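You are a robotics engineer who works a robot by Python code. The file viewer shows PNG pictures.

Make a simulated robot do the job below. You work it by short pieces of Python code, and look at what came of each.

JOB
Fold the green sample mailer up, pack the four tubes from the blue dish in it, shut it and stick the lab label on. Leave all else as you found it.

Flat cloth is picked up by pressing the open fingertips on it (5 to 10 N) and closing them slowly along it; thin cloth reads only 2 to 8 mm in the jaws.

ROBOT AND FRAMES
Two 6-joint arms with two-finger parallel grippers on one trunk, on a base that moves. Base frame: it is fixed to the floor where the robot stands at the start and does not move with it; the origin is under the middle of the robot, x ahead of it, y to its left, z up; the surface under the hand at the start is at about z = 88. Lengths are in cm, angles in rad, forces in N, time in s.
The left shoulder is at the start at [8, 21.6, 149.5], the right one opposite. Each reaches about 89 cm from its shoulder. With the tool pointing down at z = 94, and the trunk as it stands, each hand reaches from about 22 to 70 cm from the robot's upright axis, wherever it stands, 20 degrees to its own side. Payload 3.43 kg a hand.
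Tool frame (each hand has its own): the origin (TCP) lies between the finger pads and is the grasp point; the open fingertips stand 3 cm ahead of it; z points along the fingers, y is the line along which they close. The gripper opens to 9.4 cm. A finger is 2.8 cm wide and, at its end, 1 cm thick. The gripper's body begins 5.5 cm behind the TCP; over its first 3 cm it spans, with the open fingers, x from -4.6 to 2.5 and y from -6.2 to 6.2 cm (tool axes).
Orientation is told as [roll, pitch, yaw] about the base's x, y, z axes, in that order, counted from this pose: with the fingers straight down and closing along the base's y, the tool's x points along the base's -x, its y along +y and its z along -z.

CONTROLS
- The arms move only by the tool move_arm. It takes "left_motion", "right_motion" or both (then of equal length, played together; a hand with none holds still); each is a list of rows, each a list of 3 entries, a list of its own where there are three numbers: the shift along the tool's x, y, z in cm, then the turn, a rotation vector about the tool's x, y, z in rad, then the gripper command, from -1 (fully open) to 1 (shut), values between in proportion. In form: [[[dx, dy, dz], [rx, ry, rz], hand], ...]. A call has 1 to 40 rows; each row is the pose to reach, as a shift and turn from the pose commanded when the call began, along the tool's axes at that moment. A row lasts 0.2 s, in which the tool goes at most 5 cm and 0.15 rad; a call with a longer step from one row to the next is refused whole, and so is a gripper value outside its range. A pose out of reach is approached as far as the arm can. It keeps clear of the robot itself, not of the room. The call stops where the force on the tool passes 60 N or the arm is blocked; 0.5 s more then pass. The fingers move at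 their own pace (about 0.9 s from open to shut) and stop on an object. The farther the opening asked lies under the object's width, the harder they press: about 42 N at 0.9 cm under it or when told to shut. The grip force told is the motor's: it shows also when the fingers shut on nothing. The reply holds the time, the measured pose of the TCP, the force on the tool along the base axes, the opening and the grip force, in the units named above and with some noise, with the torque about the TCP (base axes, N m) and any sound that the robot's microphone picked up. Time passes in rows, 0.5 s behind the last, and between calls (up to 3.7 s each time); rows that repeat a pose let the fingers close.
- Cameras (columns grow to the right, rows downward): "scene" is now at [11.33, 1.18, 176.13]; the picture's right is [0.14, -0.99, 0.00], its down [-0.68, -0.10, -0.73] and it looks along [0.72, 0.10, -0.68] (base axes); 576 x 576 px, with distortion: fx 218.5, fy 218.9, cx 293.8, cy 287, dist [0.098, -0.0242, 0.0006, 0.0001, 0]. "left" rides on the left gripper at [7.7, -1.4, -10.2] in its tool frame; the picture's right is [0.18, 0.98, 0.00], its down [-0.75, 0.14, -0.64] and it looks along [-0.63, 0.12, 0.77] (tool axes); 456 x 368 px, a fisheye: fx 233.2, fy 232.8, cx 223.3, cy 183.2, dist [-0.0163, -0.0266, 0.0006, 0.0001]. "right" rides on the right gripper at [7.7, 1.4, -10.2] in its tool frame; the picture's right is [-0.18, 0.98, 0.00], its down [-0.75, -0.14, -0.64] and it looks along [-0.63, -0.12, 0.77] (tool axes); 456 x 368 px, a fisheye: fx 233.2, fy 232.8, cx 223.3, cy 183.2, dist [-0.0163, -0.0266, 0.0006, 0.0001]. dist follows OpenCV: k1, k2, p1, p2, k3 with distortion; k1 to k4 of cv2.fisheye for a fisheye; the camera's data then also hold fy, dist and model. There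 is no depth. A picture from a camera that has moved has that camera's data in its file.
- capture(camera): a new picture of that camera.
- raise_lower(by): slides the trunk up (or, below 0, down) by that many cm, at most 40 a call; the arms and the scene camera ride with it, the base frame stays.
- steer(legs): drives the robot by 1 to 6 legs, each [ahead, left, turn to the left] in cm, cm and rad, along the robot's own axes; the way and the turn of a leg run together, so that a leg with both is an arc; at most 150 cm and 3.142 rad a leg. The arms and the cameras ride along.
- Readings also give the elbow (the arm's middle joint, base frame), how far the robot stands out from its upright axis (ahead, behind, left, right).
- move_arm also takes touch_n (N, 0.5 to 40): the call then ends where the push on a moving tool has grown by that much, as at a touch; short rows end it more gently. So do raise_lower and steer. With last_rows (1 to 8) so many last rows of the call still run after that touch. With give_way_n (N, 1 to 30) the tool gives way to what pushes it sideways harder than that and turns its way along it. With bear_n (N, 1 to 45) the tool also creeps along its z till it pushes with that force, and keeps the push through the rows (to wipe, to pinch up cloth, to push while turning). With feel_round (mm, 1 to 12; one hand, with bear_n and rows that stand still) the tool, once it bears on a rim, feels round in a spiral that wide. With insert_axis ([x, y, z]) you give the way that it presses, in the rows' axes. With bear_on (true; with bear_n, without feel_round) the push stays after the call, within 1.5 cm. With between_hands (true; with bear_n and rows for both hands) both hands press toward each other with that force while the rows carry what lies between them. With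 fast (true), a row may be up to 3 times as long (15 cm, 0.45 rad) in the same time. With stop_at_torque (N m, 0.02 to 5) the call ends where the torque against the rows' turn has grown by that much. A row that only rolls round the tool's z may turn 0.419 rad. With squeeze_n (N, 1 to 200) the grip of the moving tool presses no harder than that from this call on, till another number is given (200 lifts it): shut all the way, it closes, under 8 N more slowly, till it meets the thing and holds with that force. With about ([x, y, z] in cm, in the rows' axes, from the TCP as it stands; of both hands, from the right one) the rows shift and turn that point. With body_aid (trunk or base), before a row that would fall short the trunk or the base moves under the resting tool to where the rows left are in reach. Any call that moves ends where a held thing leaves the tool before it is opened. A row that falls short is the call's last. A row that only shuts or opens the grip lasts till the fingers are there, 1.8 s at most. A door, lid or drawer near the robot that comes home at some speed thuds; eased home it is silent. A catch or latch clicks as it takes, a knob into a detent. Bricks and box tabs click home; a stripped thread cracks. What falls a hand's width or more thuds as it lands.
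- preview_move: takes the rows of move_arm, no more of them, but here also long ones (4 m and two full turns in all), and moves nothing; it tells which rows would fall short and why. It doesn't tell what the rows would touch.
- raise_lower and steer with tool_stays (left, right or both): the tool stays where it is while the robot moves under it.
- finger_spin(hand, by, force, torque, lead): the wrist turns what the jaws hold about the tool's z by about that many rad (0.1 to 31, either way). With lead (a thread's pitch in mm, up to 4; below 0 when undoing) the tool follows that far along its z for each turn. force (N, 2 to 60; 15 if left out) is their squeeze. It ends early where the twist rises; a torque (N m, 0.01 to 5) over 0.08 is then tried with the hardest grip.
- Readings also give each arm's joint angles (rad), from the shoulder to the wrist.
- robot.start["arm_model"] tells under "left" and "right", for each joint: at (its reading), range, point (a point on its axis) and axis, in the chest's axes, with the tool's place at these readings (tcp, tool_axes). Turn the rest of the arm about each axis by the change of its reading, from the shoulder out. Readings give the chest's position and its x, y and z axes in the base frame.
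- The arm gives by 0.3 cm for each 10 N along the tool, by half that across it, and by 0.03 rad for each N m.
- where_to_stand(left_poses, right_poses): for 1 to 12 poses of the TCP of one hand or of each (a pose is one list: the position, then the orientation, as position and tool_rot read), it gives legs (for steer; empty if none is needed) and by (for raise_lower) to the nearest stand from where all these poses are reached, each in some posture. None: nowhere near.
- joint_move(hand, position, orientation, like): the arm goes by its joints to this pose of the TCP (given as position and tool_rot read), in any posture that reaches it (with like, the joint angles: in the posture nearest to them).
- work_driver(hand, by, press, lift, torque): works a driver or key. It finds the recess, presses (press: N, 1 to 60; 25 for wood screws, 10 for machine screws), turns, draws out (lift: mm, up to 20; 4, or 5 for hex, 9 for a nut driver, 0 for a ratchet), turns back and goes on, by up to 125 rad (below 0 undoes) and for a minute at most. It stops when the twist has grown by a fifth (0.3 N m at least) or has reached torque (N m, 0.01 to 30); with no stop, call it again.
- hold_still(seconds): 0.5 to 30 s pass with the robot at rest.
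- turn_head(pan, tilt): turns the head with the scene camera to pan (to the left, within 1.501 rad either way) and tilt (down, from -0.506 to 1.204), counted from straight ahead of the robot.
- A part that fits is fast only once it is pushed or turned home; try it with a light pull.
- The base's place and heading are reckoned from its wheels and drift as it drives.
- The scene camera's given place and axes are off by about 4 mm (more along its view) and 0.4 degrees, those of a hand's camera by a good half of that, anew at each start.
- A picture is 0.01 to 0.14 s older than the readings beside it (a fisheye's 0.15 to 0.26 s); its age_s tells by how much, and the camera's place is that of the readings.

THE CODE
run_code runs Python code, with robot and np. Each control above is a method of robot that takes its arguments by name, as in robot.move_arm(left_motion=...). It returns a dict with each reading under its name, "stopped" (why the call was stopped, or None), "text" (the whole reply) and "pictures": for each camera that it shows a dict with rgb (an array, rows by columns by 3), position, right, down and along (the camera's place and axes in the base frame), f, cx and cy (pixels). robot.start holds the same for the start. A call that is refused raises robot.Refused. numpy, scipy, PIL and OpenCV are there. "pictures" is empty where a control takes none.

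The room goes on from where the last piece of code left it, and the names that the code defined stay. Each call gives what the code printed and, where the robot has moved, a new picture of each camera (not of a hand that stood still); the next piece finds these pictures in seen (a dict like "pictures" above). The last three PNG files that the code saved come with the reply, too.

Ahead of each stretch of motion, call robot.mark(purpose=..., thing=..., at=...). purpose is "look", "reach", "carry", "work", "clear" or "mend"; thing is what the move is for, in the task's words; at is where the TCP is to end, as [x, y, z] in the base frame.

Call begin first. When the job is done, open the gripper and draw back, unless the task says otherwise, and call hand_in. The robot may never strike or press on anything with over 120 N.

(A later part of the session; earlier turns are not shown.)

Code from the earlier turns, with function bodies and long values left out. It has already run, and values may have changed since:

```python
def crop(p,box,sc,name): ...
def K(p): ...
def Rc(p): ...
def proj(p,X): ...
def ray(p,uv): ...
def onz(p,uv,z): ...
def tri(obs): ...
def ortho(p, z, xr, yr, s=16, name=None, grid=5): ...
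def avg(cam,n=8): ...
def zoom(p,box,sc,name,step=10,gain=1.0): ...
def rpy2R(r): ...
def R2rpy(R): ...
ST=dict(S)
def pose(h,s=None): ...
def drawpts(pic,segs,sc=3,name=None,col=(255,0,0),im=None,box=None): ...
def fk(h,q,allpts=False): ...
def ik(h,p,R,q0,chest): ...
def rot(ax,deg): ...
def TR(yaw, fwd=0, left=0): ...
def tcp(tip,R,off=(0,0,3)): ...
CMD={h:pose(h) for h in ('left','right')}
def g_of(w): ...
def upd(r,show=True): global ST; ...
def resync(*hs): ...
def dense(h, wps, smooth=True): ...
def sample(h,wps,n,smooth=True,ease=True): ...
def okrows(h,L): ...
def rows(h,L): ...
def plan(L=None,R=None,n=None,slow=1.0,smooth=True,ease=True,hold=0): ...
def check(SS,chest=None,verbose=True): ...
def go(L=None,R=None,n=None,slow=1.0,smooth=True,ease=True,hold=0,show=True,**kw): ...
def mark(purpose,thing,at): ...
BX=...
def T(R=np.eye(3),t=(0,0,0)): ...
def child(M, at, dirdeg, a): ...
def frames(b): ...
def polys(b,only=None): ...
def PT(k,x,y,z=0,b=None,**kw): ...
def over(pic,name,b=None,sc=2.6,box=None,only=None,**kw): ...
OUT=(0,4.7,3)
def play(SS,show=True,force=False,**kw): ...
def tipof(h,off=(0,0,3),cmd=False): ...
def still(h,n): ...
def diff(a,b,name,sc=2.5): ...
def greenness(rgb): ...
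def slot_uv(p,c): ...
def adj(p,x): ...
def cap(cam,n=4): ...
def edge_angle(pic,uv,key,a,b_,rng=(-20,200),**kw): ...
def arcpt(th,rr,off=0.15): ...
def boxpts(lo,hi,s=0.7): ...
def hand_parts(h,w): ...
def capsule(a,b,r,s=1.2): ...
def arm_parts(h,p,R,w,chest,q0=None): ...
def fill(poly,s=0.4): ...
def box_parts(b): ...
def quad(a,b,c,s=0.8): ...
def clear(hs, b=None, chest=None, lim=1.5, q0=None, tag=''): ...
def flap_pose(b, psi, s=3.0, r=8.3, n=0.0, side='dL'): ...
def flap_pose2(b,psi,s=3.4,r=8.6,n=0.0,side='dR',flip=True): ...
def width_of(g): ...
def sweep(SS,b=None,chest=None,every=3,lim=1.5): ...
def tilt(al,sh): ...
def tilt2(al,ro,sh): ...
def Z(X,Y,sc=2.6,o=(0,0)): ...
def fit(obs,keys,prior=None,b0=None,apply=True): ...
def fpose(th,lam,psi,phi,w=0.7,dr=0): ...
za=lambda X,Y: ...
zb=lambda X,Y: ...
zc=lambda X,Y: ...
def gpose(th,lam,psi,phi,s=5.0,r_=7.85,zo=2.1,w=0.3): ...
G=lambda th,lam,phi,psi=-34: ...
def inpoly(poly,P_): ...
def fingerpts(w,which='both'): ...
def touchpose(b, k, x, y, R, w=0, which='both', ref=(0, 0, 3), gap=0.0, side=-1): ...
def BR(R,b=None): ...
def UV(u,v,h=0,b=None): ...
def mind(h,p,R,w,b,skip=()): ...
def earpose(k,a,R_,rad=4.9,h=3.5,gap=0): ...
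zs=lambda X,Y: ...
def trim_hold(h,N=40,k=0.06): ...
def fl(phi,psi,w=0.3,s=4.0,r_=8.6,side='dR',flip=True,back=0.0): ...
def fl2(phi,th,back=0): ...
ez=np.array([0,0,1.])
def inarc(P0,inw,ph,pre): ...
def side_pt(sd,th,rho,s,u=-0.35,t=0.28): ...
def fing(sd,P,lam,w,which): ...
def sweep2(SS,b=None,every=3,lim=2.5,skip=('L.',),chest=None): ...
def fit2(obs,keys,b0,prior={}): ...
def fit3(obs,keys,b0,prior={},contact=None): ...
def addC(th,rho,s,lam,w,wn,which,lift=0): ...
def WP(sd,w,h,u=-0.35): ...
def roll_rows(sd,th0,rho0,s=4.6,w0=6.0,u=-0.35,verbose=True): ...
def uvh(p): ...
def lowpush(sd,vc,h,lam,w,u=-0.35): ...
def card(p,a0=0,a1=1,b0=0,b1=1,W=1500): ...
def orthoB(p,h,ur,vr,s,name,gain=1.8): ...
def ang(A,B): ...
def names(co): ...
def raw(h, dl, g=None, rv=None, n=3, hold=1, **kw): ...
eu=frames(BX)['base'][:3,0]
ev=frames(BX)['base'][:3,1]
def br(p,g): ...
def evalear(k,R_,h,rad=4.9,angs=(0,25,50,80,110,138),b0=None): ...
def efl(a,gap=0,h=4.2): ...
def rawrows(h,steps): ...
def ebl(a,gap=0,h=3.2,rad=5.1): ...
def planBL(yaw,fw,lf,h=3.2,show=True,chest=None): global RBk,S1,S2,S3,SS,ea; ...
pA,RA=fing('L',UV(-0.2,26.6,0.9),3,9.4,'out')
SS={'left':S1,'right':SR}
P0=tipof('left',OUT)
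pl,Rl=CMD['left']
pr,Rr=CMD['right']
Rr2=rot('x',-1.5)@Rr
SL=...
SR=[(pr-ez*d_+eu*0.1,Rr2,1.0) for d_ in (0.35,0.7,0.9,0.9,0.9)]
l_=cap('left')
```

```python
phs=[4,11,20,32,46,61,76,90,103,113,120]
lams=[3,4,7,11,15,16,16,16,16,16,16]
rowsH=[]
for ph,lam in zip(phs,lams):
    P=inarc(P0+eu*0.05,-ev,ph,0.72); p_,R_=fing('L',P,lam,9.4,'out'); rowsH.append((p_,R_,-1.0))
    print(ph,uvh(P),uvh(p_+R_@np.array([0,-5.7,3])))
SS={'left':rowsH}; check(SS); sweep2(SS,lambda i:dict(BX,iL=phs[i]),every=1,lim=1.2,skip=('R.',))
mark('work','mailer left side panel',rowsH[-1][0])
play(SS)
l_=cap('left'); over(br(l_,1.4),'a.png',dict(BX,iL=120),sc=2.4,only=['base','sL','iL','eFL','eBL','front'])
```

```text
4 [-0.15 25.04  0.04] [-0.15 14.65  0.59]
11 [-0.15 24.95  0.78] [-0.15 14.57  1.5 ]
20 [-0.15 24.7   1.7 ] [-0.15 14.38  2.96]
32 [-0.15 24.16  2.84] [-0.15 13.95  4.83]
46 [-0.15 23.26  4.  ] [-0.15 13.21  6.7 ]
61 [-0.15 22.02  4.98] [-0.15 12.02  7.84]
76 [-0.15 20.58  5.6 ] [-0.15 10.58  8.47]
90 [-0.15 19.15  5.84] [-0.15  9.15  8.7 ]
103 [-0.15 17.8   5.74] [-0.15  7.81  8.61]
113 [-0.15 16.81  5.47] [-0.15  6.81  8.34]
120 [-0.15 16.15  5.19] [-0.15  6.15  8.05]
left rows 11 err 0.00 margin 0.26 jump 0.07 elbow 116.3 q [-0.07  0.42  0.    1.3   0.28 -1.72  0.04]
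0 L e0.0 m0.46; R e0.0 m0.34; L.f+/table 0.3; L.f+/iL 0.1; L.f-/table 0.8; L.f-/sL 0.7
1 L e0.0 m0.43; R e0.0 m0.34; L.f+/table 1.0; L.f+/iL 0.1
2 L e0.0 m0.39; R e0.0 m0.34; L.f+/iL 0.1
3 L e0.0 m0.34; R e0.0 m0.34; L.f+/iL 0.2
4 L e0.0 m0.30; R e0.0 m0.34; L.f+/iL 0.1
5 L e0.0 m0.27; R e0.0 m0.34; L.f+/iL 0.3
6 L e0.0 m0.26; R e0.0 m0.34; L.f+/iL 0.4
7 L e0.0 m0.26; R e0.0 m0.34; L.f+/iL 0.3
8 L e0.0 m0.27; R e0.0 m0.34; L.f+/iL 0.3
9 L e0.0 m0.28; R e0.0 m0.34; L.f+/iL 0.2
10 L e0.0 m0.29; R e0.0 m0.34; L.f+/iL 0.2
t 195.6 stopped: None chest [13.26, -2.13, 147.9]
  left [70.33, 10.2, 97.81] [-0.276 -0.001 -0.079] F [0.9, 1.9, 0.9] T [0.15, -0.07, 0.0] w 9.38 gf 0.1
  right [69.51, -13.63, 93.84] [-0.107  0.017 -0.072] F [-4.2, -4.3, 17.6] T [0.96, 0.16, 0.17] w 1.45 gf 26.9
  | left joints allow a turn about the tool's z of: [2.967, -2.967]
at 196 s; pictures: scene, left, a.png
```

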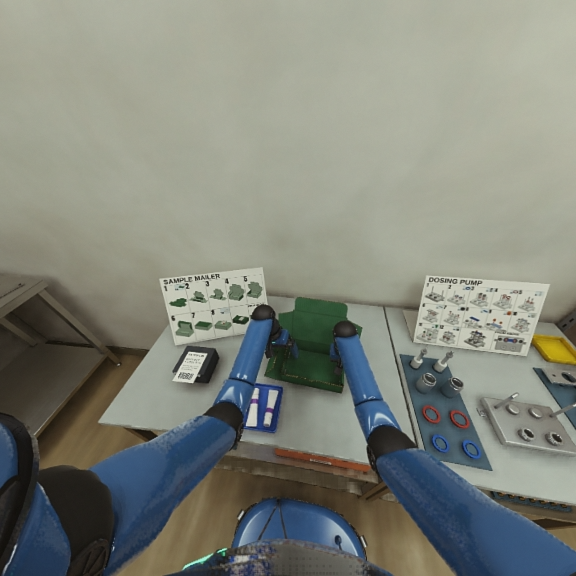

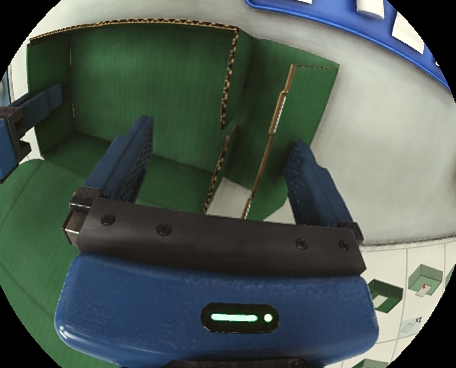

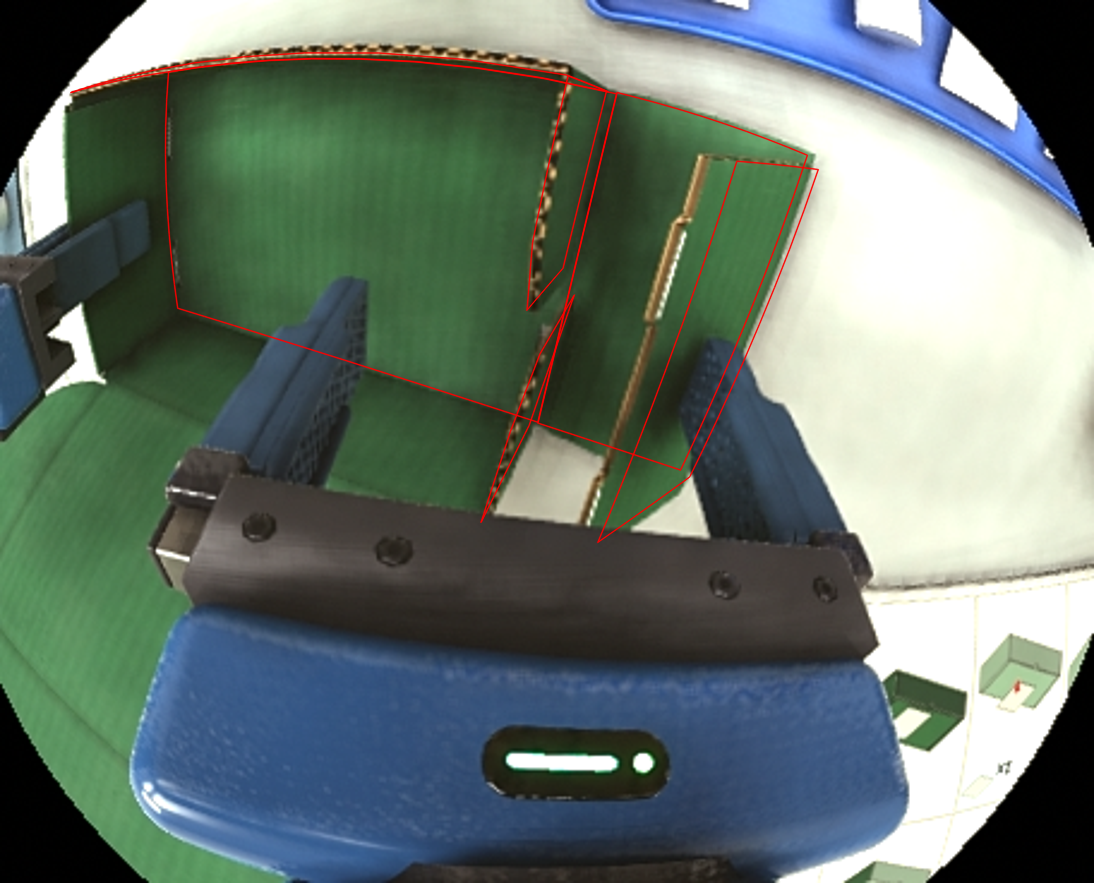

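```python
l_=cap('left',6); sc=cap('scene')
zoom(l_,(230,40,370,230),6,'b.png',step=10,gain=1.7)
print(frames(BX)['iL'][:3,1])
tipP=tipof('left',OUT)
obs=[(l_,(293.5,65),'iL',(6.5,6.75,-0.1)),(l_,(339.5,65),'iL',(0,7,-0.2)),(l_,(252.5,200),'iL',(6.65,-3.77,-0.1)),(l_,(280,113),'iL',(6.65,3.77,-0.1))]
obs=obs[:2]+obs[3:]
for c in (None,('iL',tipP)):
    b=fit3(obs,['sL','iL','x','y'],dict(BX,sL=10,iL=115,y=BX['y']+0.25),{'x':0.3,'y':0.2},c)
    print(np.round(np.linalg.inv(frames(b)['iL'])@np.r_[tipP,1],2), uvh(tipP))
over(br(l_,1.4),'a.png',b,sc=2.4,only=['base','sL','iL','eFL','eBL','front'])
```

```text
[-0.99677888  0.08019892  0.        ]
{'sL': 10.44, 'iL': 111.16, 'x': 69.6, 'y': -2.72} [ 2.1 -2.4 -0.3  3.8 -1.4  0.1 -0.6 -3.4]
[ 3.82  0.31 -0.36  1.  ] [-0.45 16.21  5.36]
{'sL': 11.63, 'iL': 109.81, 'x': 69.58, 'y': -2.71} [ 2.2 -2.6 -0.1  3.6 -1.5  0.5 -0.7 -3.3 -0.2]
[ 3.69  0.29 -0.29  1.  ] [-0.45 16.21  5.36]
at 196 s; pictures: b.png, a.png
```

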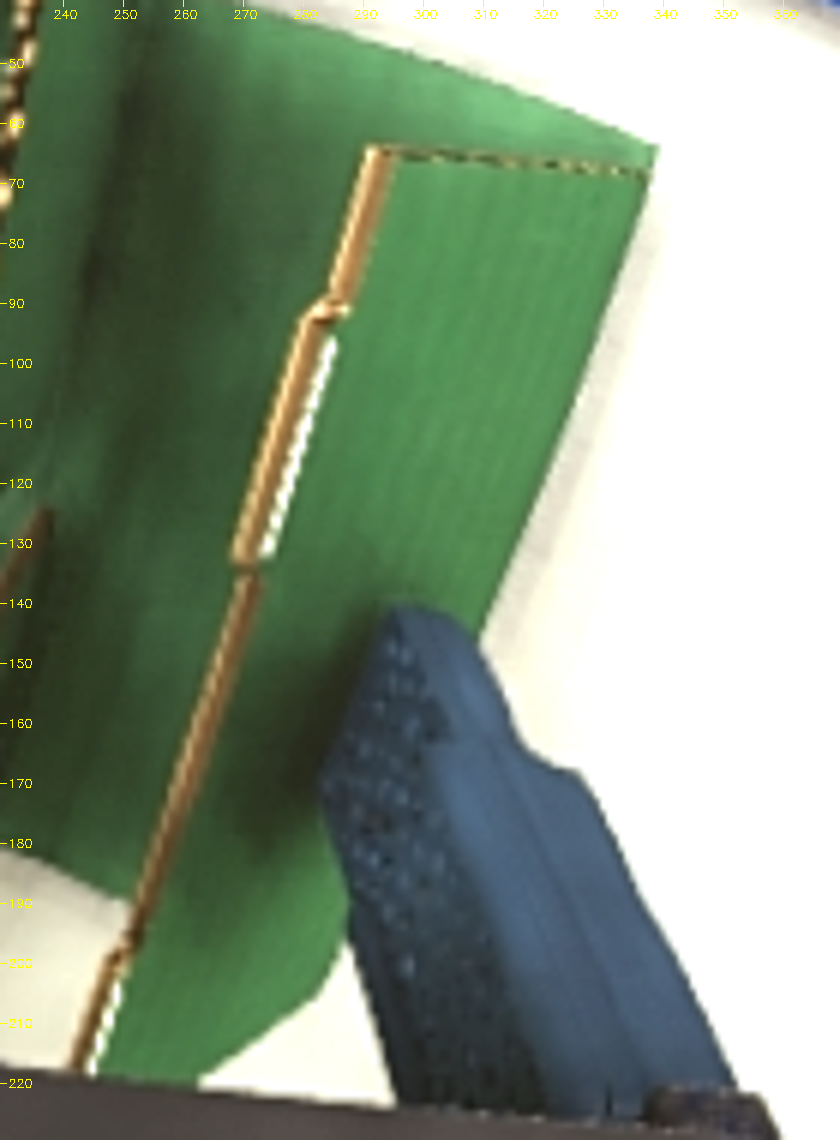

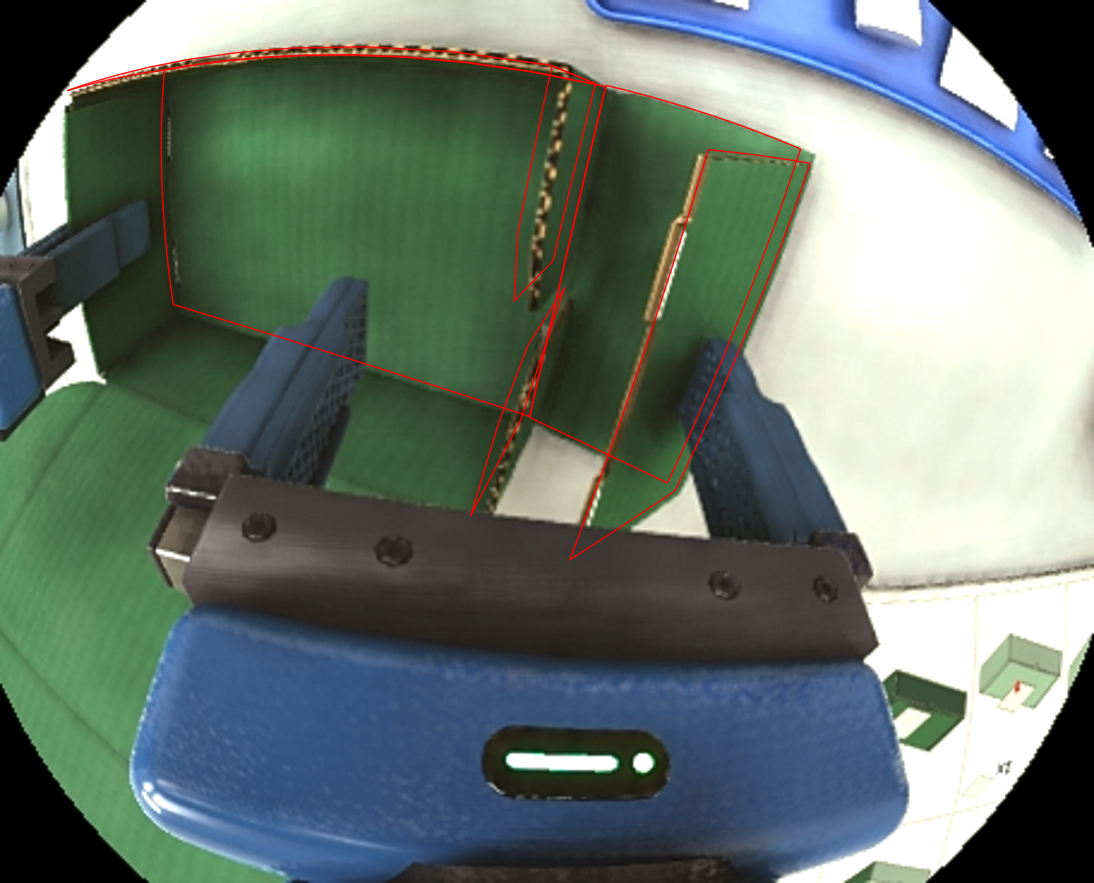

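```python
resync('left')
def LP(v,h,lam,w,which='out',u=-0.2):
    p_,R_=fing('L',UV(u,v,h),lam,w,which); return (p_,R_,g_of(w))
wp=[LP(19.0,6.3,18,9.4),LP(23.0,7.2,22,7.7),LP(27.3,6.6,24,6.0)]
SS=plan(L=wp,n=7)
for r in SS['left']: 
    w_=width_of(r[2]); print(uvh(r[0]+r[1]@np.array([0,w_/2,3])),uvh(r[0]+r[1]@np.array([0,-w_/2-1,3])))
check(SS); sweep2(SS,dict(BX,sL=6,iL=75),every=1,lim=1.5,skip=('R.',))
mark('reach','mailer left side wall',wp[-1][0])
play(SS)
l_=cap('left',6); sc=cap('scene')
over(br(l_,1.4),'a.png',dict(BX,sL=6,iL=75),sc=2.4,only=['base','sL','iL','eFL','eBL','front']); over(sc,'b.png',dict(BX,sL=6,iL=75),sc=6,box=(225,270,410,410))
```

```text
[-0.38 16.84  5.52] [-0.37  6.86  8.44]
[-0.21 18.81  5.99] [-0.21  8.91  9.18]
[-0.18 20.83  6.54] [-0.18 11.79  9.81]
[-0.2  22.85  6.91] [-0.2  14.71 10.17]
[-0.2  24.94  6.86] [-0.2  17.63  9.94]
[-0.2 26.7  6.5] [-0.2  20.07  9.41]
[-0.2  27.3   6.32] [-0.2  20.91  9.17]
left rows 7 err 0.00 margin 0.21 jump 0.06 elbow 116.1 q [ 0.24  0.5   0.    1.17  0.41 -1.79 -0.25]
0 L e0.0 m0.27; R e0.0 m0.34; L.f+/iL 0.7
1 L e0.0 m0.25; R e0.0 m0.34; L.f+/iL 0.1
2 L e0.0 m0.23; R e0.0 m0.34; L.f+/iL 1.2
3 L e0.0 m0.21; R e0.0 m0.34
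4 L e0.0 m0.21; R e0.0 m0.34
5 L e0.0 m0.21; R e0.0 m0.34
6 L e0.0 m0.22; R e0.0 m0.34
t 197.5 stopped: None chest [13.26, -2.16, 147.9]
  left [71.77, 23.6, 98.33] [-0.425 -0.005 -0.082] F [0.0, 0.1, 0.1] T [-0.01, -0.01, -0.02] w 6.0 gf 0.0
  right [69.51, -13.63, 93.84] [-0.107  0.015 -0.072] F [-2.8, -4.0, 17.0] T [0.91, 0.03, 0.14] w 1.44 gf 26.2
  | left joints allow a turn about the tool's z of: [2.618, -3.142]
at 197 s; pictures: scene, left, a.png, b.png
```

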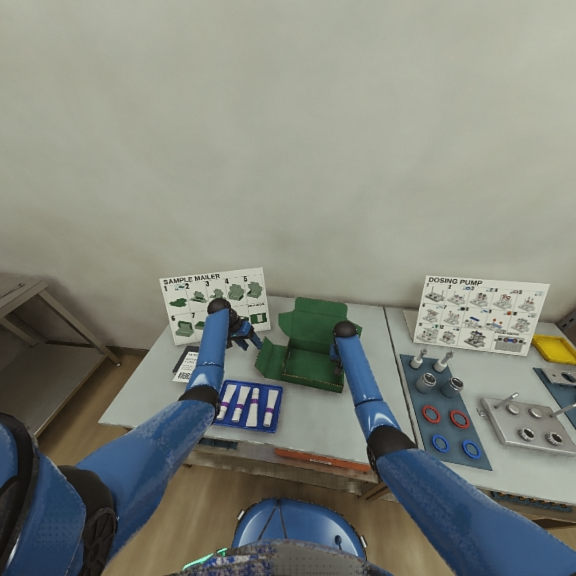

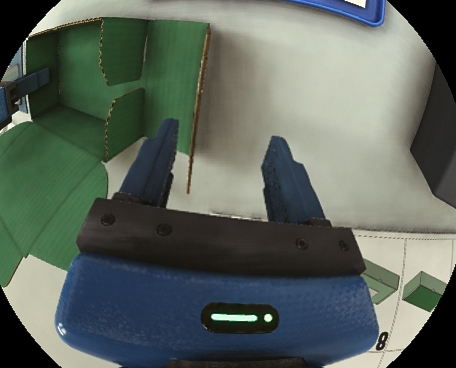

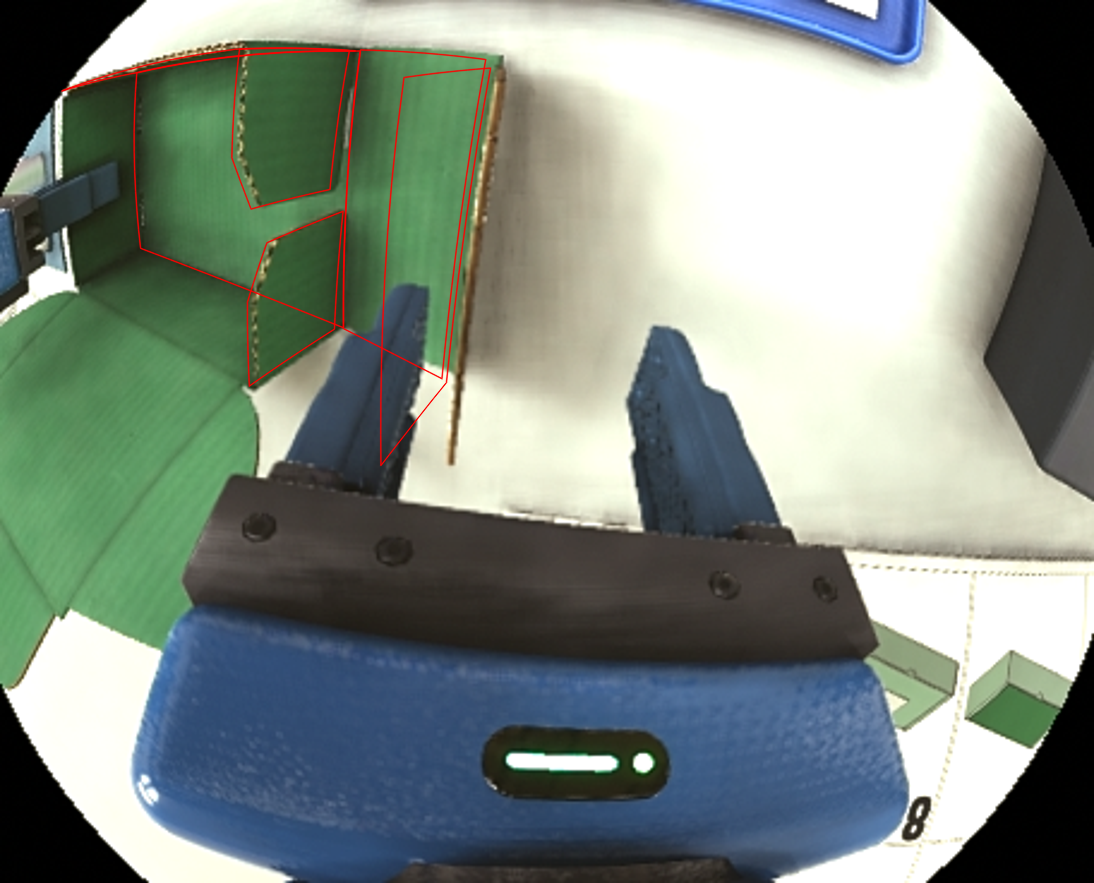

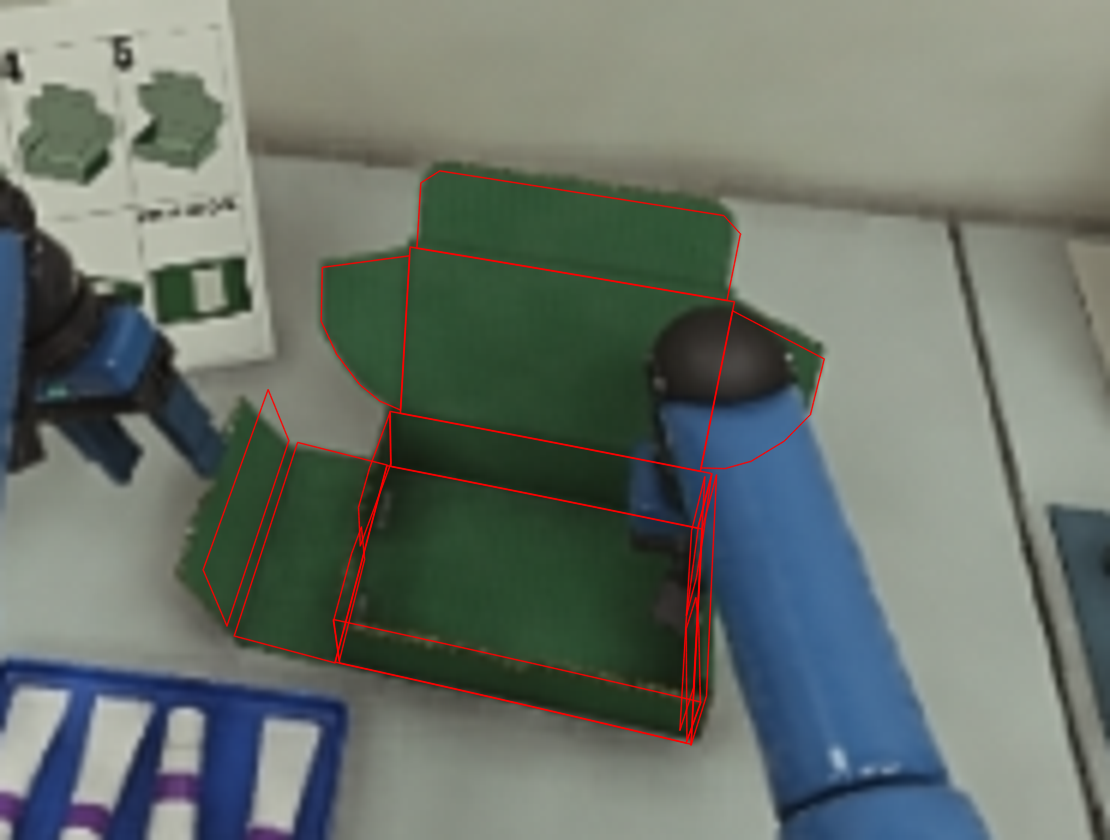

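```python
orthoB(l_,0,(-9,9),(8,22),60,'a.png',1.5)
obs=[(l_,(452/2.4,464/2.4),'iL',(6.52,-6.75,-0.1)),(l_,(501/2.4,70/2.4),'iL',(6.52,6.75,-0.1)),(l_,(503/2.4,55/2.4),'sL',(6.75,7.3,-0.1)),(l_,(243/2.4,46/2.4),'front',(6.8,-11.05,-0.1)),(l_,(253/2.4,386/2.4),'back',(6.6,11.05,-0.1))]
print(frames(BX)['front'][:3,1],frames(BX)['back'][:3,1])
b=fit3(obs,['sL','iL','x','y'],dict(BX,sL=1,iL=58),{'sL':1.0})
over(br(l_,1.4),'b.png',b,sc=2.4,only=['base','sL','iL','eFL','eBL','front'])
```

```text
[-0.08019892 -0.99677888  0.        ] [0.08019892 0.99677888 0.        ]
{'sL': 0.43, 'iL': 65.44, 'x': 69.55, 'y': -1.92} [-1.7  0.4  0.8  2.6  0.3 -0.4 -0.8 -3.2 -0.1 -0.6 -0.6]
at 197 s; pictures: a.png, b.png
```

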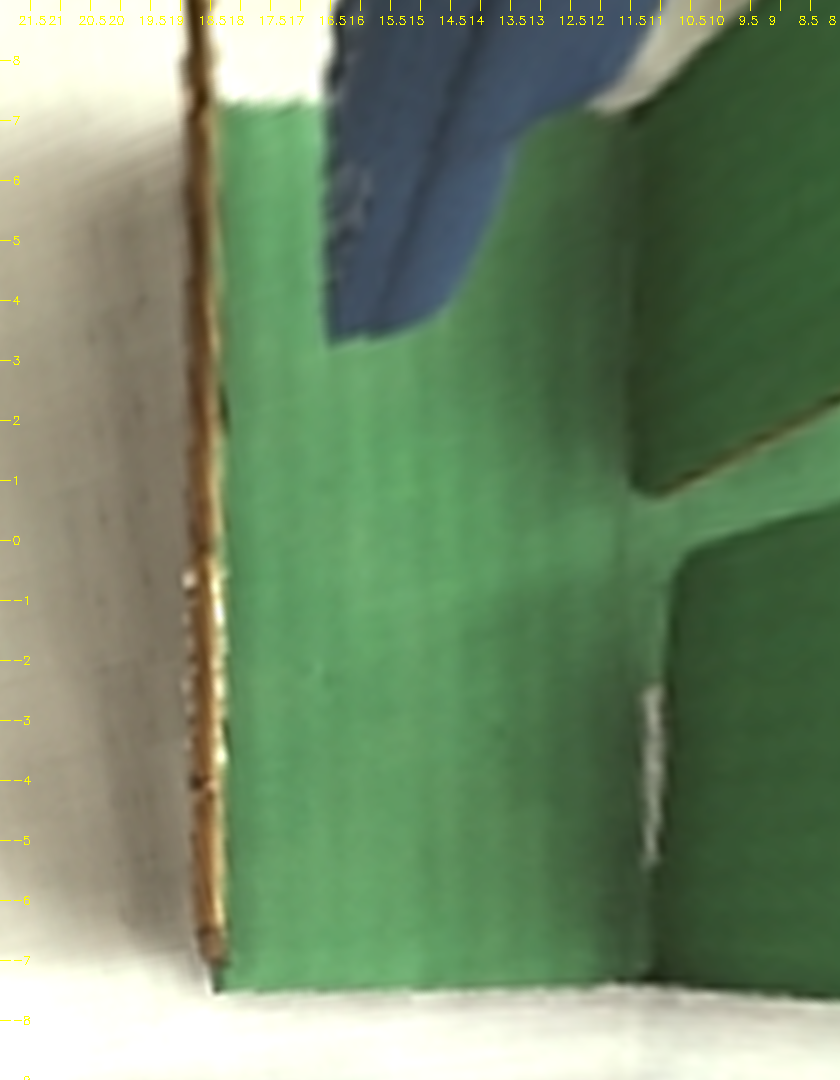

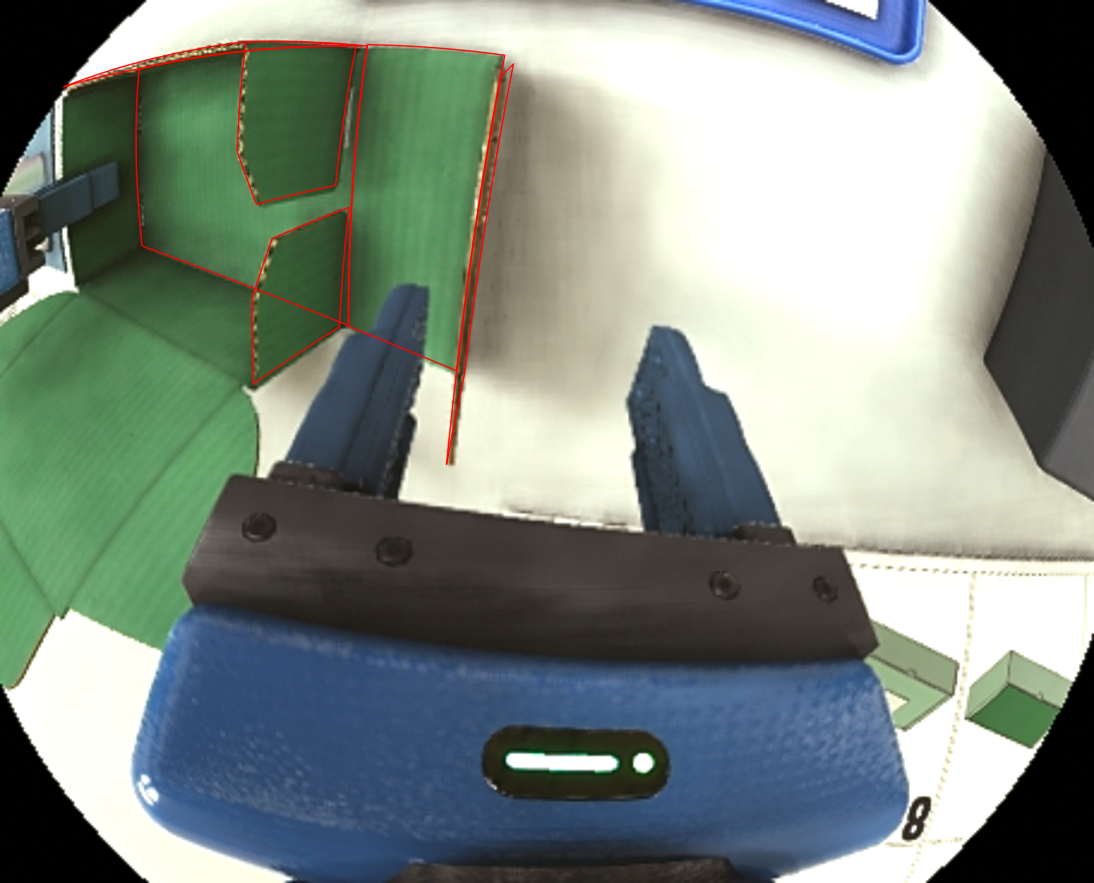

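```python
BX0=dict(BX)
BX.update(x=BX0['x']+0.4*ev[0]-0.1,y=BX0['y']+0.4*ev[1])
resync('left')
rowsD,bs,add=roll_rows('L',0,63,s=4.8,u=-0.1)
add(0,63,24,6,gap=0.75)
for th,rho,lam in ((0,68,24),(3,76,22),(10,81,20),(20,83,17),(31,83,14),(42,84,11),(53,84,8),(63,85,6),(71,86,4),(77,88,2),(82,91,1),(86,96,0),(87,104,0)): add(th,rho,lam,6)
for th,rho,w in ((88,113,5.4),(88,123,4.8),(89,134,4.3),(89,145,3.7)): add(th,rho,0,w)
p0,R0_,g0=rowsD[0]
wp=[(p0-R0_[:,2]*4.2-ev*0.5,R0_,g0),(p0-R0_[:,2]*2.2,R0_,g0),rowsD[0]]
S0=plan(L=wp,n=6,ease=False)['left']
for r in S0: print(uvh(r[0]+r[1]@np.array([0,-4,3])))
SS={'left':S0+rowsD[1:]}; bb=[bs[0]]*5+bs
check(SS); sweep2(SS,lambda i:bb[i],every=1,lim=1.3,skip=('R.',))
```

```text
0 0 63 w 6 contact [21.89  4.2 ] outer pad [28.28  1.35]
1 0 68 w 6 contact [20.83  4.76] outer pad [27.22  1.92]
2 3 76 w 6 contact [19.9   5.51] outer pad [26.39  2.88]
3 10 81 w 6 contact [18.72  6.56] outer pad [25.3   4.17]
4 20 83 w 6 contact [17.29  7.72] outer pad [23.98  5.68]
5 31 83 w 6 contact [15.71  8.72] outer pad [22.5   7.02]
6 42 84 w 6 contact [13.89  9.34] outer pad [20.76  8.01]
7 53 84 w 6 contact [12.06  9.66] outer pad [18.99  8.68]
8 63 85 w 6 contact [10.31  9.56] outer pad [17.28  8.83]
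9 71 86 w 6 contact [8.95 9.25] outer pad [15.93  8.76]
10 77 88 w 6 contact [7.93 8.78] outer pad [14.93  8.54]
11 82 91 w 6 contact [7.11 8.19] outer pad [14.11  8.07]
12 86 96 w 6 contact [7.5  7.47] outer pad [13.5   7.47]
13 87 104 w 6 contact [7.36 6.83] outer pad [13.36  6.83]
14 88 113 w 5.4 contact [7.33 6.13] outer pad [12.73  6.13]
15 88 123 w 4.8 contact [7.54 5.46] outer pad [12.34  5.46]
16 89 134 w 4.3 contact [7.81 4.72] outer pad [12.11  4.72]
17 89 145 w 3.7 contact [8.3  4.13] outer pad [12.    4.13]
[-0.06 22.22  8.74]
[-0.1  23.04  8.23]
[-0.1  23.02  7.41]
[-0.1  22.78  6.21]
[-0.1  22.42  5.19]
[-0.1  21.89  4.2 ]
left rows 23 err 0.00 margin 0.18 jump 0.09 elbow 116.4 q [-0.22  0.43  0.    1.24  0.   -1.67  0.14]
0 L e0.0 m0.23; R e0.0 m0.34
1 L e0.0 m0.25; R e0.0 m0.34
2 L e0.0 m0.27; R e0.0 m0.34
3 L e0.0 m0.31; R e0.0 m0.34; L.f-/iL 1.0
4 L e0.0 m0.34; R e0.0 m0.34; L.f-/iL 0.9
5 L e0.0 m0.38; R e0.0 m0.34; L.f+/table 1.2; L.f-/iL 0.8
6 L e0.0 m0.36; R e0.0 m0.34; L.f-/iL 0.2
7 L e0.0 m0.33; R e0.0 m0.34; L.f-/iL 0.2
8 L e0.0 m0.29; R e0.0 m0.34; L.f-/iL 0.2
9 L e0.0 m0.25; R e0.0 m0.34; L.f-/iL 0.2
10 L e0.0 m0.22; R e0.0 m0.34; L.f-/iL 0.2
11 L e0.0 m0.20; R e0.0 m0.34; L.f-/iL 0.2
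12 L e0.0 m0.18; R e0.0 m0.34; L.f-/iL 0.2
13 L e0.0 m0.19; R e0.0 m0.34; L.f-/iL 0.2
14 L e0.0 m0.19; R e0.0 m0.34; L.f-/iL 0.2
15 L e0.0 m0.20; R e0.0 m0.34; L.f-/iL 0.2
16 L e0.0 m0.22; R e0.0 m0.34; L.f-/iL 0.2
17 L e0.0 m0.24; R e0.0 m0.34; L.f-/iL 0.2
18 L e0.0 m0.26; R e0.0 m0.34; L.f-/iL 0.2
19 L e0.0 m0.28; R e0.0 m0.34; L.f+/eBL 1.2; L.f+/sL 1.0; L.f-/iL 0.2
20 L e0.0 m0.30; R e0.0 m0.34; L.f+/eFL 1.2; L.f+/eBL 0.6; L.f+/sL 0.6; L.f-/iL 0.2
21 L e0.0 m0.32; R e0.0 m0.34; L.f+/eFL 0.9; L.f+/eBL 0.4; L.f+/sL 0.5; L.f-/iL 0.2
22 L e0.0 m0.34; R e0.0 m0.34; L.f+/eFL 0.8; L.f+/eBL 0.3; L.f+/sL 0.4; L.f-/iL 0.2
at 197 s; pictures: none, as the robot has not moved
```

```python
mark('work','mailer left side wall',rowsD[-1][0])
play(SS)
l_=cap('left',6)
over(br(l_,1.6),'a.png',dict(BX,sL=89,iL=145),sc=2.4,only=['base','sL','iL','front','back'])
orthoB(l_,7.0,(-9,-1),(7,14),100,'c.png',2.0)
```

```text
t 202.5 stopped: None chest [13.26, -2.15, 147.9]
  left [70.36, 8.06, 95.58] [ 0.     0.006 -0.083] F [0.1, 0.3, -0.3] T [0.0, 0.03, -0.02] w 3.7 gf 0.1
  right [69.52, -13.63, 93.83] [-0.106  0.011 -0.071] F [-0.1, -2.9, 15.8] T [0.98, 0.51, 0.18] w 1.44 gf 26.6
  | left joints allow a turn about the tool's z of: [3.142, -2.793]
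at 202 s; pictures: scene, left, a.png, c.png
```

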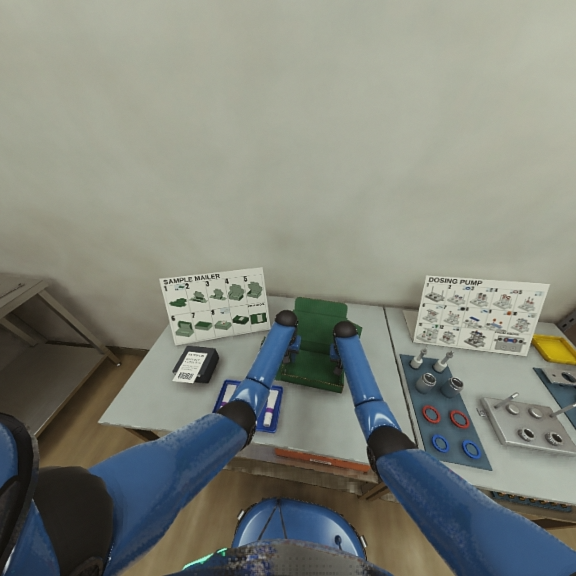

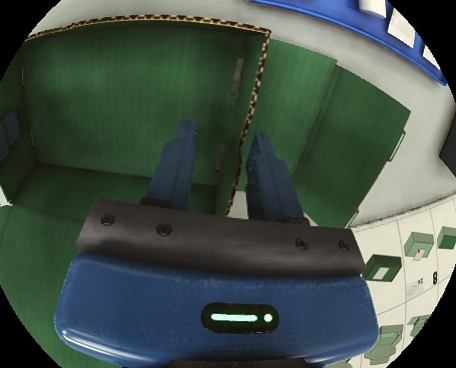

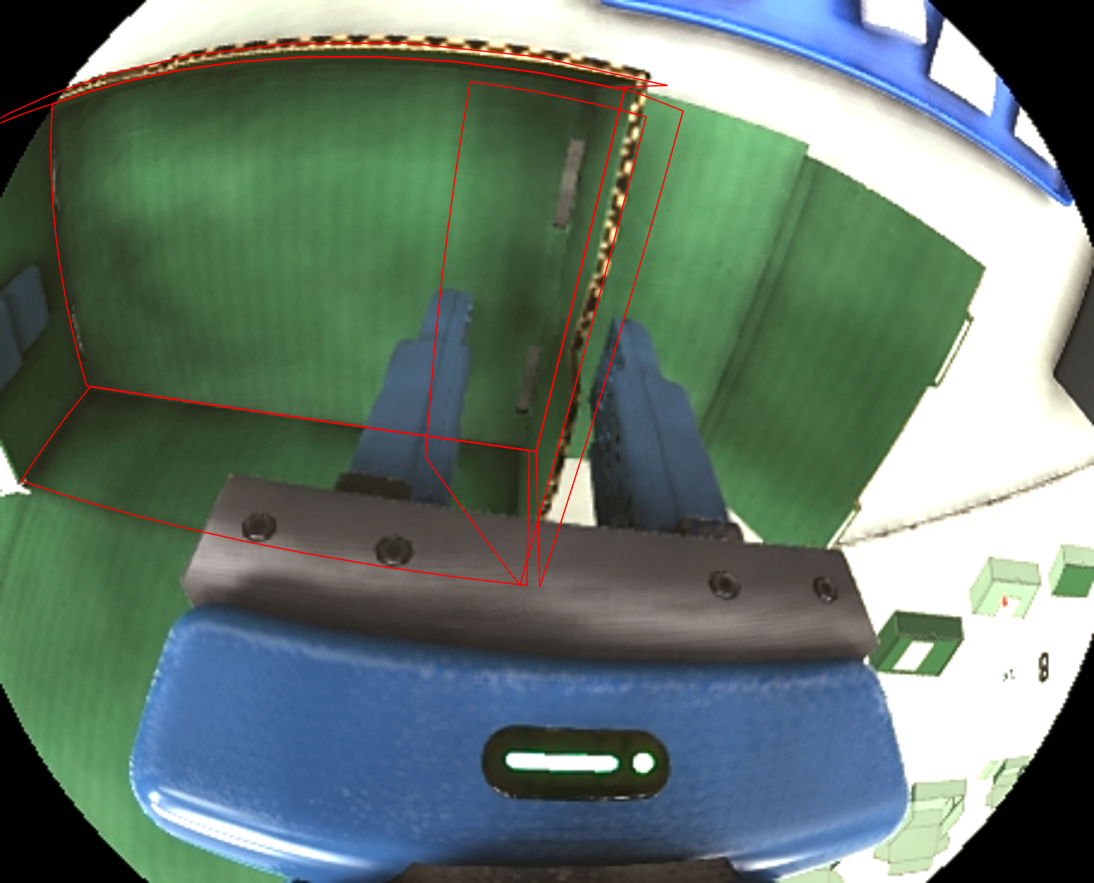

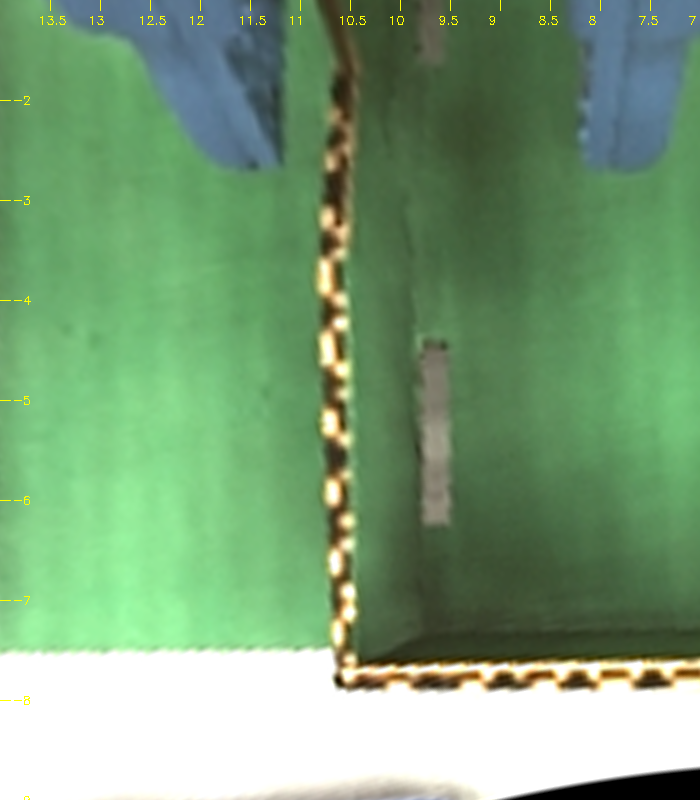

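```python
sc=cap('scene')
zoom(l_,(300,40,440,250),5,'b.png',step=10,gain=1.7)
obs=[(l_,(985/2.4,268/2.4),'iL',(6.52,6.75,0)),(l_,(807/2.4,145/2.4),'sL',(6.75,7.3,0)),(l_,(648/2.4,75/2.4),'front',(6.8,-11.05,-0.1)),(l_,(954/2.4,350/2.4),'iL',(6.7,3.77,0))]
b=fit3(obs,['sL','iL','x','y'],dict(BX,sL=0,iL=50),{'sL':1.0})
over(br(l_,1.4),'a.png',b,sc=2.4,only=['base','sL','iL','eFL','eBL','front']); over(sc,'c.png',b,sc=6,box=(225,270,410,410))
print(uvh(PT('iL',6.52,0,0,b)))
```

```text
{'sL': -0.66, 'iL': 56.48, 'x': 69.69, 'y': -2.27} [ 1.1 -0.7 -0.9  0.4  0.1 -0.1 -0.1  0.7 -0.7]
[1.000e-02 2.211e+01 5.660e+00]
at 202 s; pictures: b.png, a.png, c.png
```

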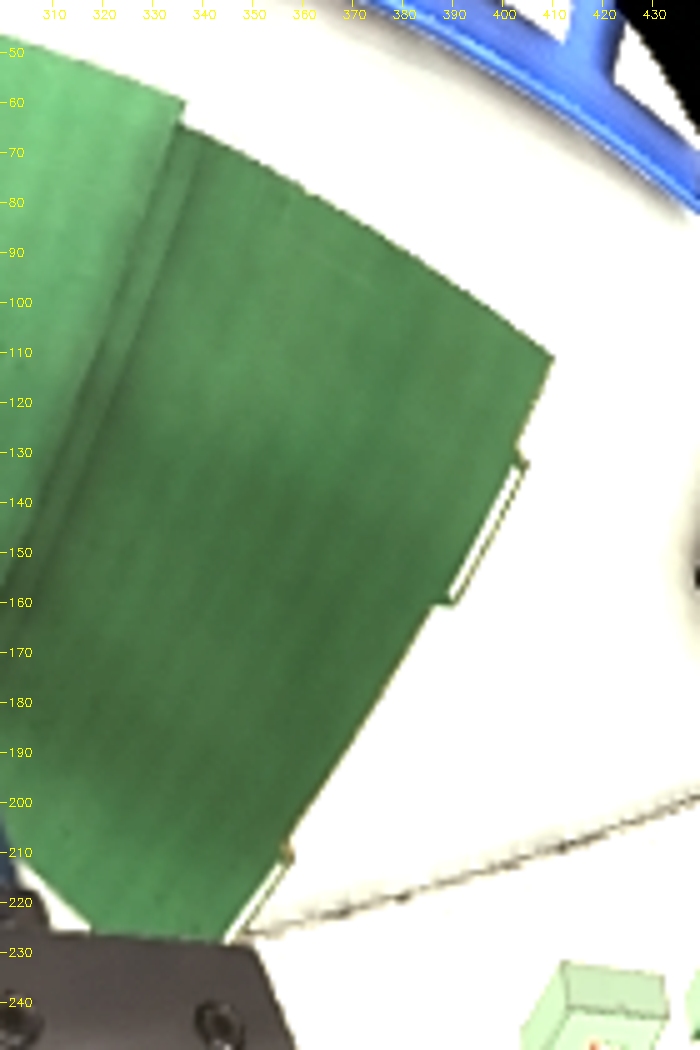

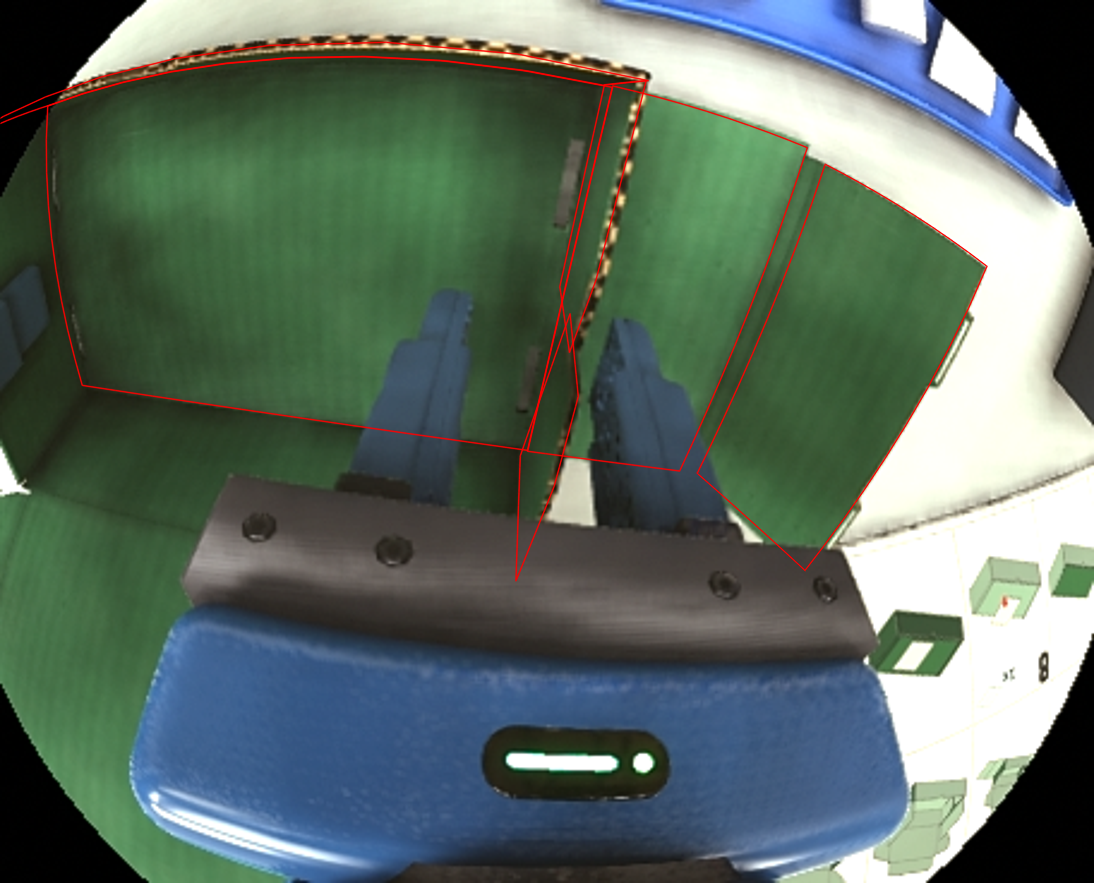

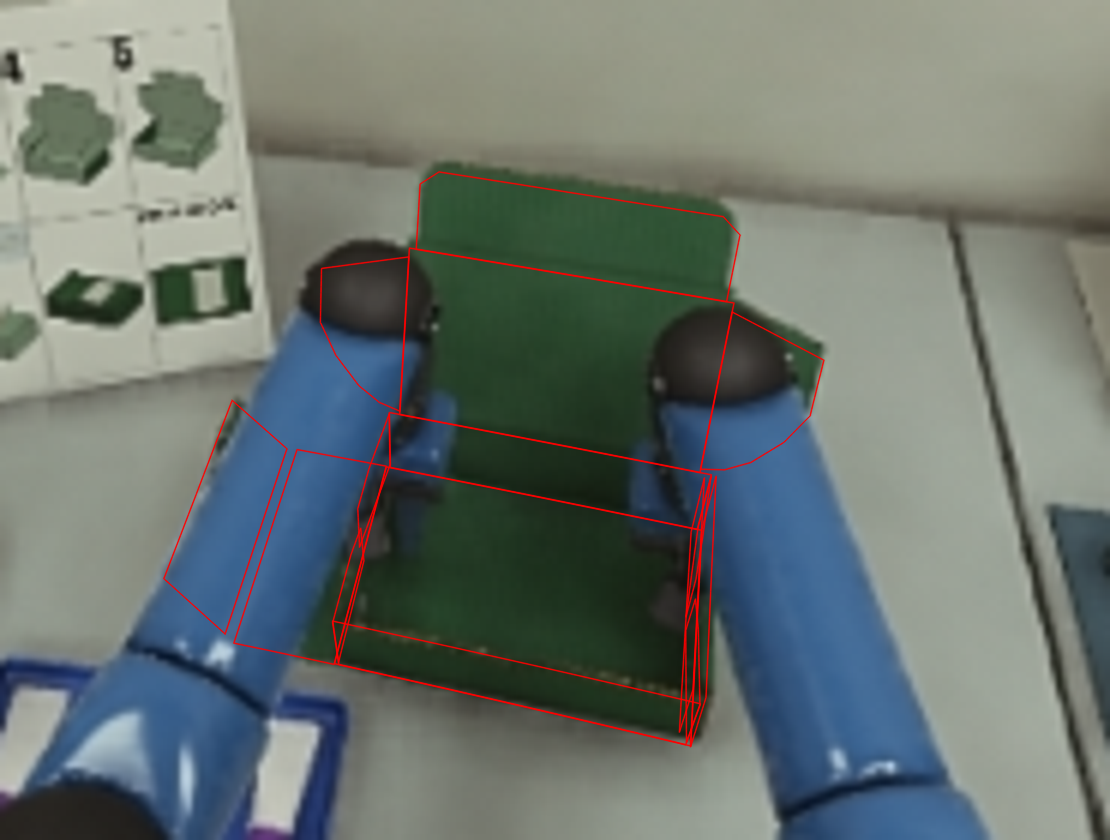

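```python
BX.update(x=BX0['x']+0.3*ev[0]-0.1,y=BX0['y']+0.3*ev[1])
resync('left')
rowsD,bs,add=roll_rows('L',0,57,s=3.8,u=-0.1)
add(0,57,30,0,gap=1.4); add(0,66,30,0,gap=0.55); add(2,78,28,0,gap=0.15)
for th,rho,lam,w in ((6,89,25,0),(13,95,22,0),(22,97,19,0.9),(32,98,16,1.8),(43,98,13,2.7),(53,98,10,3.6)): add(th,rho,lam,w)
p0,R0_,g0=rowsD[0]
pl,Rl=CMD['left']; Rq=BR(TR(0,0,-12))
wp=[(pl+ez*3.6+ev*0.3,BR(TR(0,0,-3)),g_of(3.7)),(tcp(UV(-0.1,17.5,9.0),Rq),Rq,g_of(1.5)),(p0-R0_[:,2]*5.2+ev*0.2,R0_,g0),(p0-R0_[:,2]*2.6+ev*0.3,R0_,g0),rowsD[0]]
S0=plan(L=wp,n=12)['left']
for r in S0: print(uvh(r[0]+r[1]@np.array([0,-width_of(r[2])/2-1,3])))
SS={'left':S0+rowsD[1:]}; bb=[bs[0]]*11+bs
check(SS); sweep2(SS,lambda i:bb[i],every=1,lim=1.5,skip=('R.',))
```

```text
0 0 57 w 0 contact [22.29  2.63] outer pad [23.15  2.13]
1 0 66 w 0 contact [21.08  3.54] outer pad [21.95  3.04]
2 2 78 w 0 contact [19.8  4.4] outer pad [20.68  3.93]
3 6 89 w 0 contact [18.54  5.1 ] outer pad [19.44  4.68]
4 13 95 w 0 contact [17.44  5.88] outer pad [18.36  5.51]
5 22 97 w 0.9 contact [16.31  6.71] outer pad [18.1  6.1]
6 32 98 w 1.8 contact [15.01  7.44] outer pad [17.7   6.66]
7 43 98 w 2.7 contact [13.52  8.  ] outer pad [17.13  7.16]
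8 53 98 w 3.6 contact [12.1   8.25] outer pad [16.63  7.45]
[-0.17  7.22  5.22]
[-0.16  7.3   7.58]
[-0.15  8.45  8.46]
[-0.12 11.67  8.87]
[-0.1  15.22  9.07]
[-0.1  18.13  9.08]
[-0.1  21.31  8.74]
[-0.1  23.93  8.09]
[-0.1  25.09  7.18]
[-0.1  23.86  4.84]
[-0.1  22.71  3.17]
[-0.1  22.29  2.63]
left rows 20 err 0.00 margin 0.19 jump 0.12 elbow 116.3 q [-0.05  0.42  0.    1.36  0.18 -1.78  0.01]
0 L e0.0 m0.30; R e0.0 m0.35; L.f+/eFL 0.7; L.f+/eBL 0.2
1 L e0.0 m0.24; R e0.0 m0.35
2 L e0.0 m0.22; R e0.0 m0.35
3 L e0.0 m0.21; R e0.0 m0.35
4 L e0.0 m0.20; R e0.0 m0.35
5 L e0.0 m0.19; R e0.0 m0.35
6 L e0.0 m0.20; R e0.0 m0.35
7 L e0.0 m0.22; R e0.0 m0.35
8 L e0.0 m0.25; R e0.0 m0.35
9 L e0.0 m0.32; R e0.0 m0.35
10 L e0.0 m0.38; R e0.0 m0.35; L.f-/iL 1.3
11 L e0.0 m0.39; R e0.0 m0.35; L.f-/iL 0.9
12 L e0.0 m0.36; R e0.0 m0.35; L.f-/iL 0.6
13 L e0.0 m0.34; R e0.0 m0.35; L.f+/iL 1.2; L.f-/iL 0.3
14 L e0.0 m0.32; R e0.0 m0.35; L.f+/iL 1.0; L.f-/iL 0.2
15 L e0.0 m0.29; R e0.0 m0.35; L.f+/iL 0.9; L.f-/iL 0.2
16 L e0.0 m0.27; R e0.0 m0.35; L.f+/iL 1.4; L.f-/iL 0.2
17 L e0.0 m0.25; R e0.0 m0.35; L.f-/iL 0.2
18 L e0.0 m0.24; R e0.0 m0.35; L.f-/iL 0.2
19 L e0.0 m0.23; R e0.0 m0.35; L.f-/iL 0.2
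at 202 s; pictures: none, as the robot has not moved
```

```python
mark('mend','mailer left side wall',rowsD[-1][0])
play(SS)
l_=cap('left',6)
over(br(l_,1.6),'a.png',dict(BX,sL=53,iL=98),sc=2.4,only=['base','sL','iL','front','back'])
```

```text
t 206.9 stopped: None chest [13.26, -2.17, 147.9]
  left [70.77, 13.25, 98.81] [-0.17  -0.006 -0.076] F [0.4, 0.6, 0.8] T [0.04, -0.01, 0.02] w 3.64 gf 0.1
  right [69.53, -13.62, 93.82] [-0.106  0.011 -0.071] F [-2.0, -4.4, 17.5] T [0.93, 0.0, 0.11] w 1.44 gf 26.7
  | left joints allow a turn about the tool's z of: [2.967, -2.967]
at 207 s; pictures: scene, left, a.png
```

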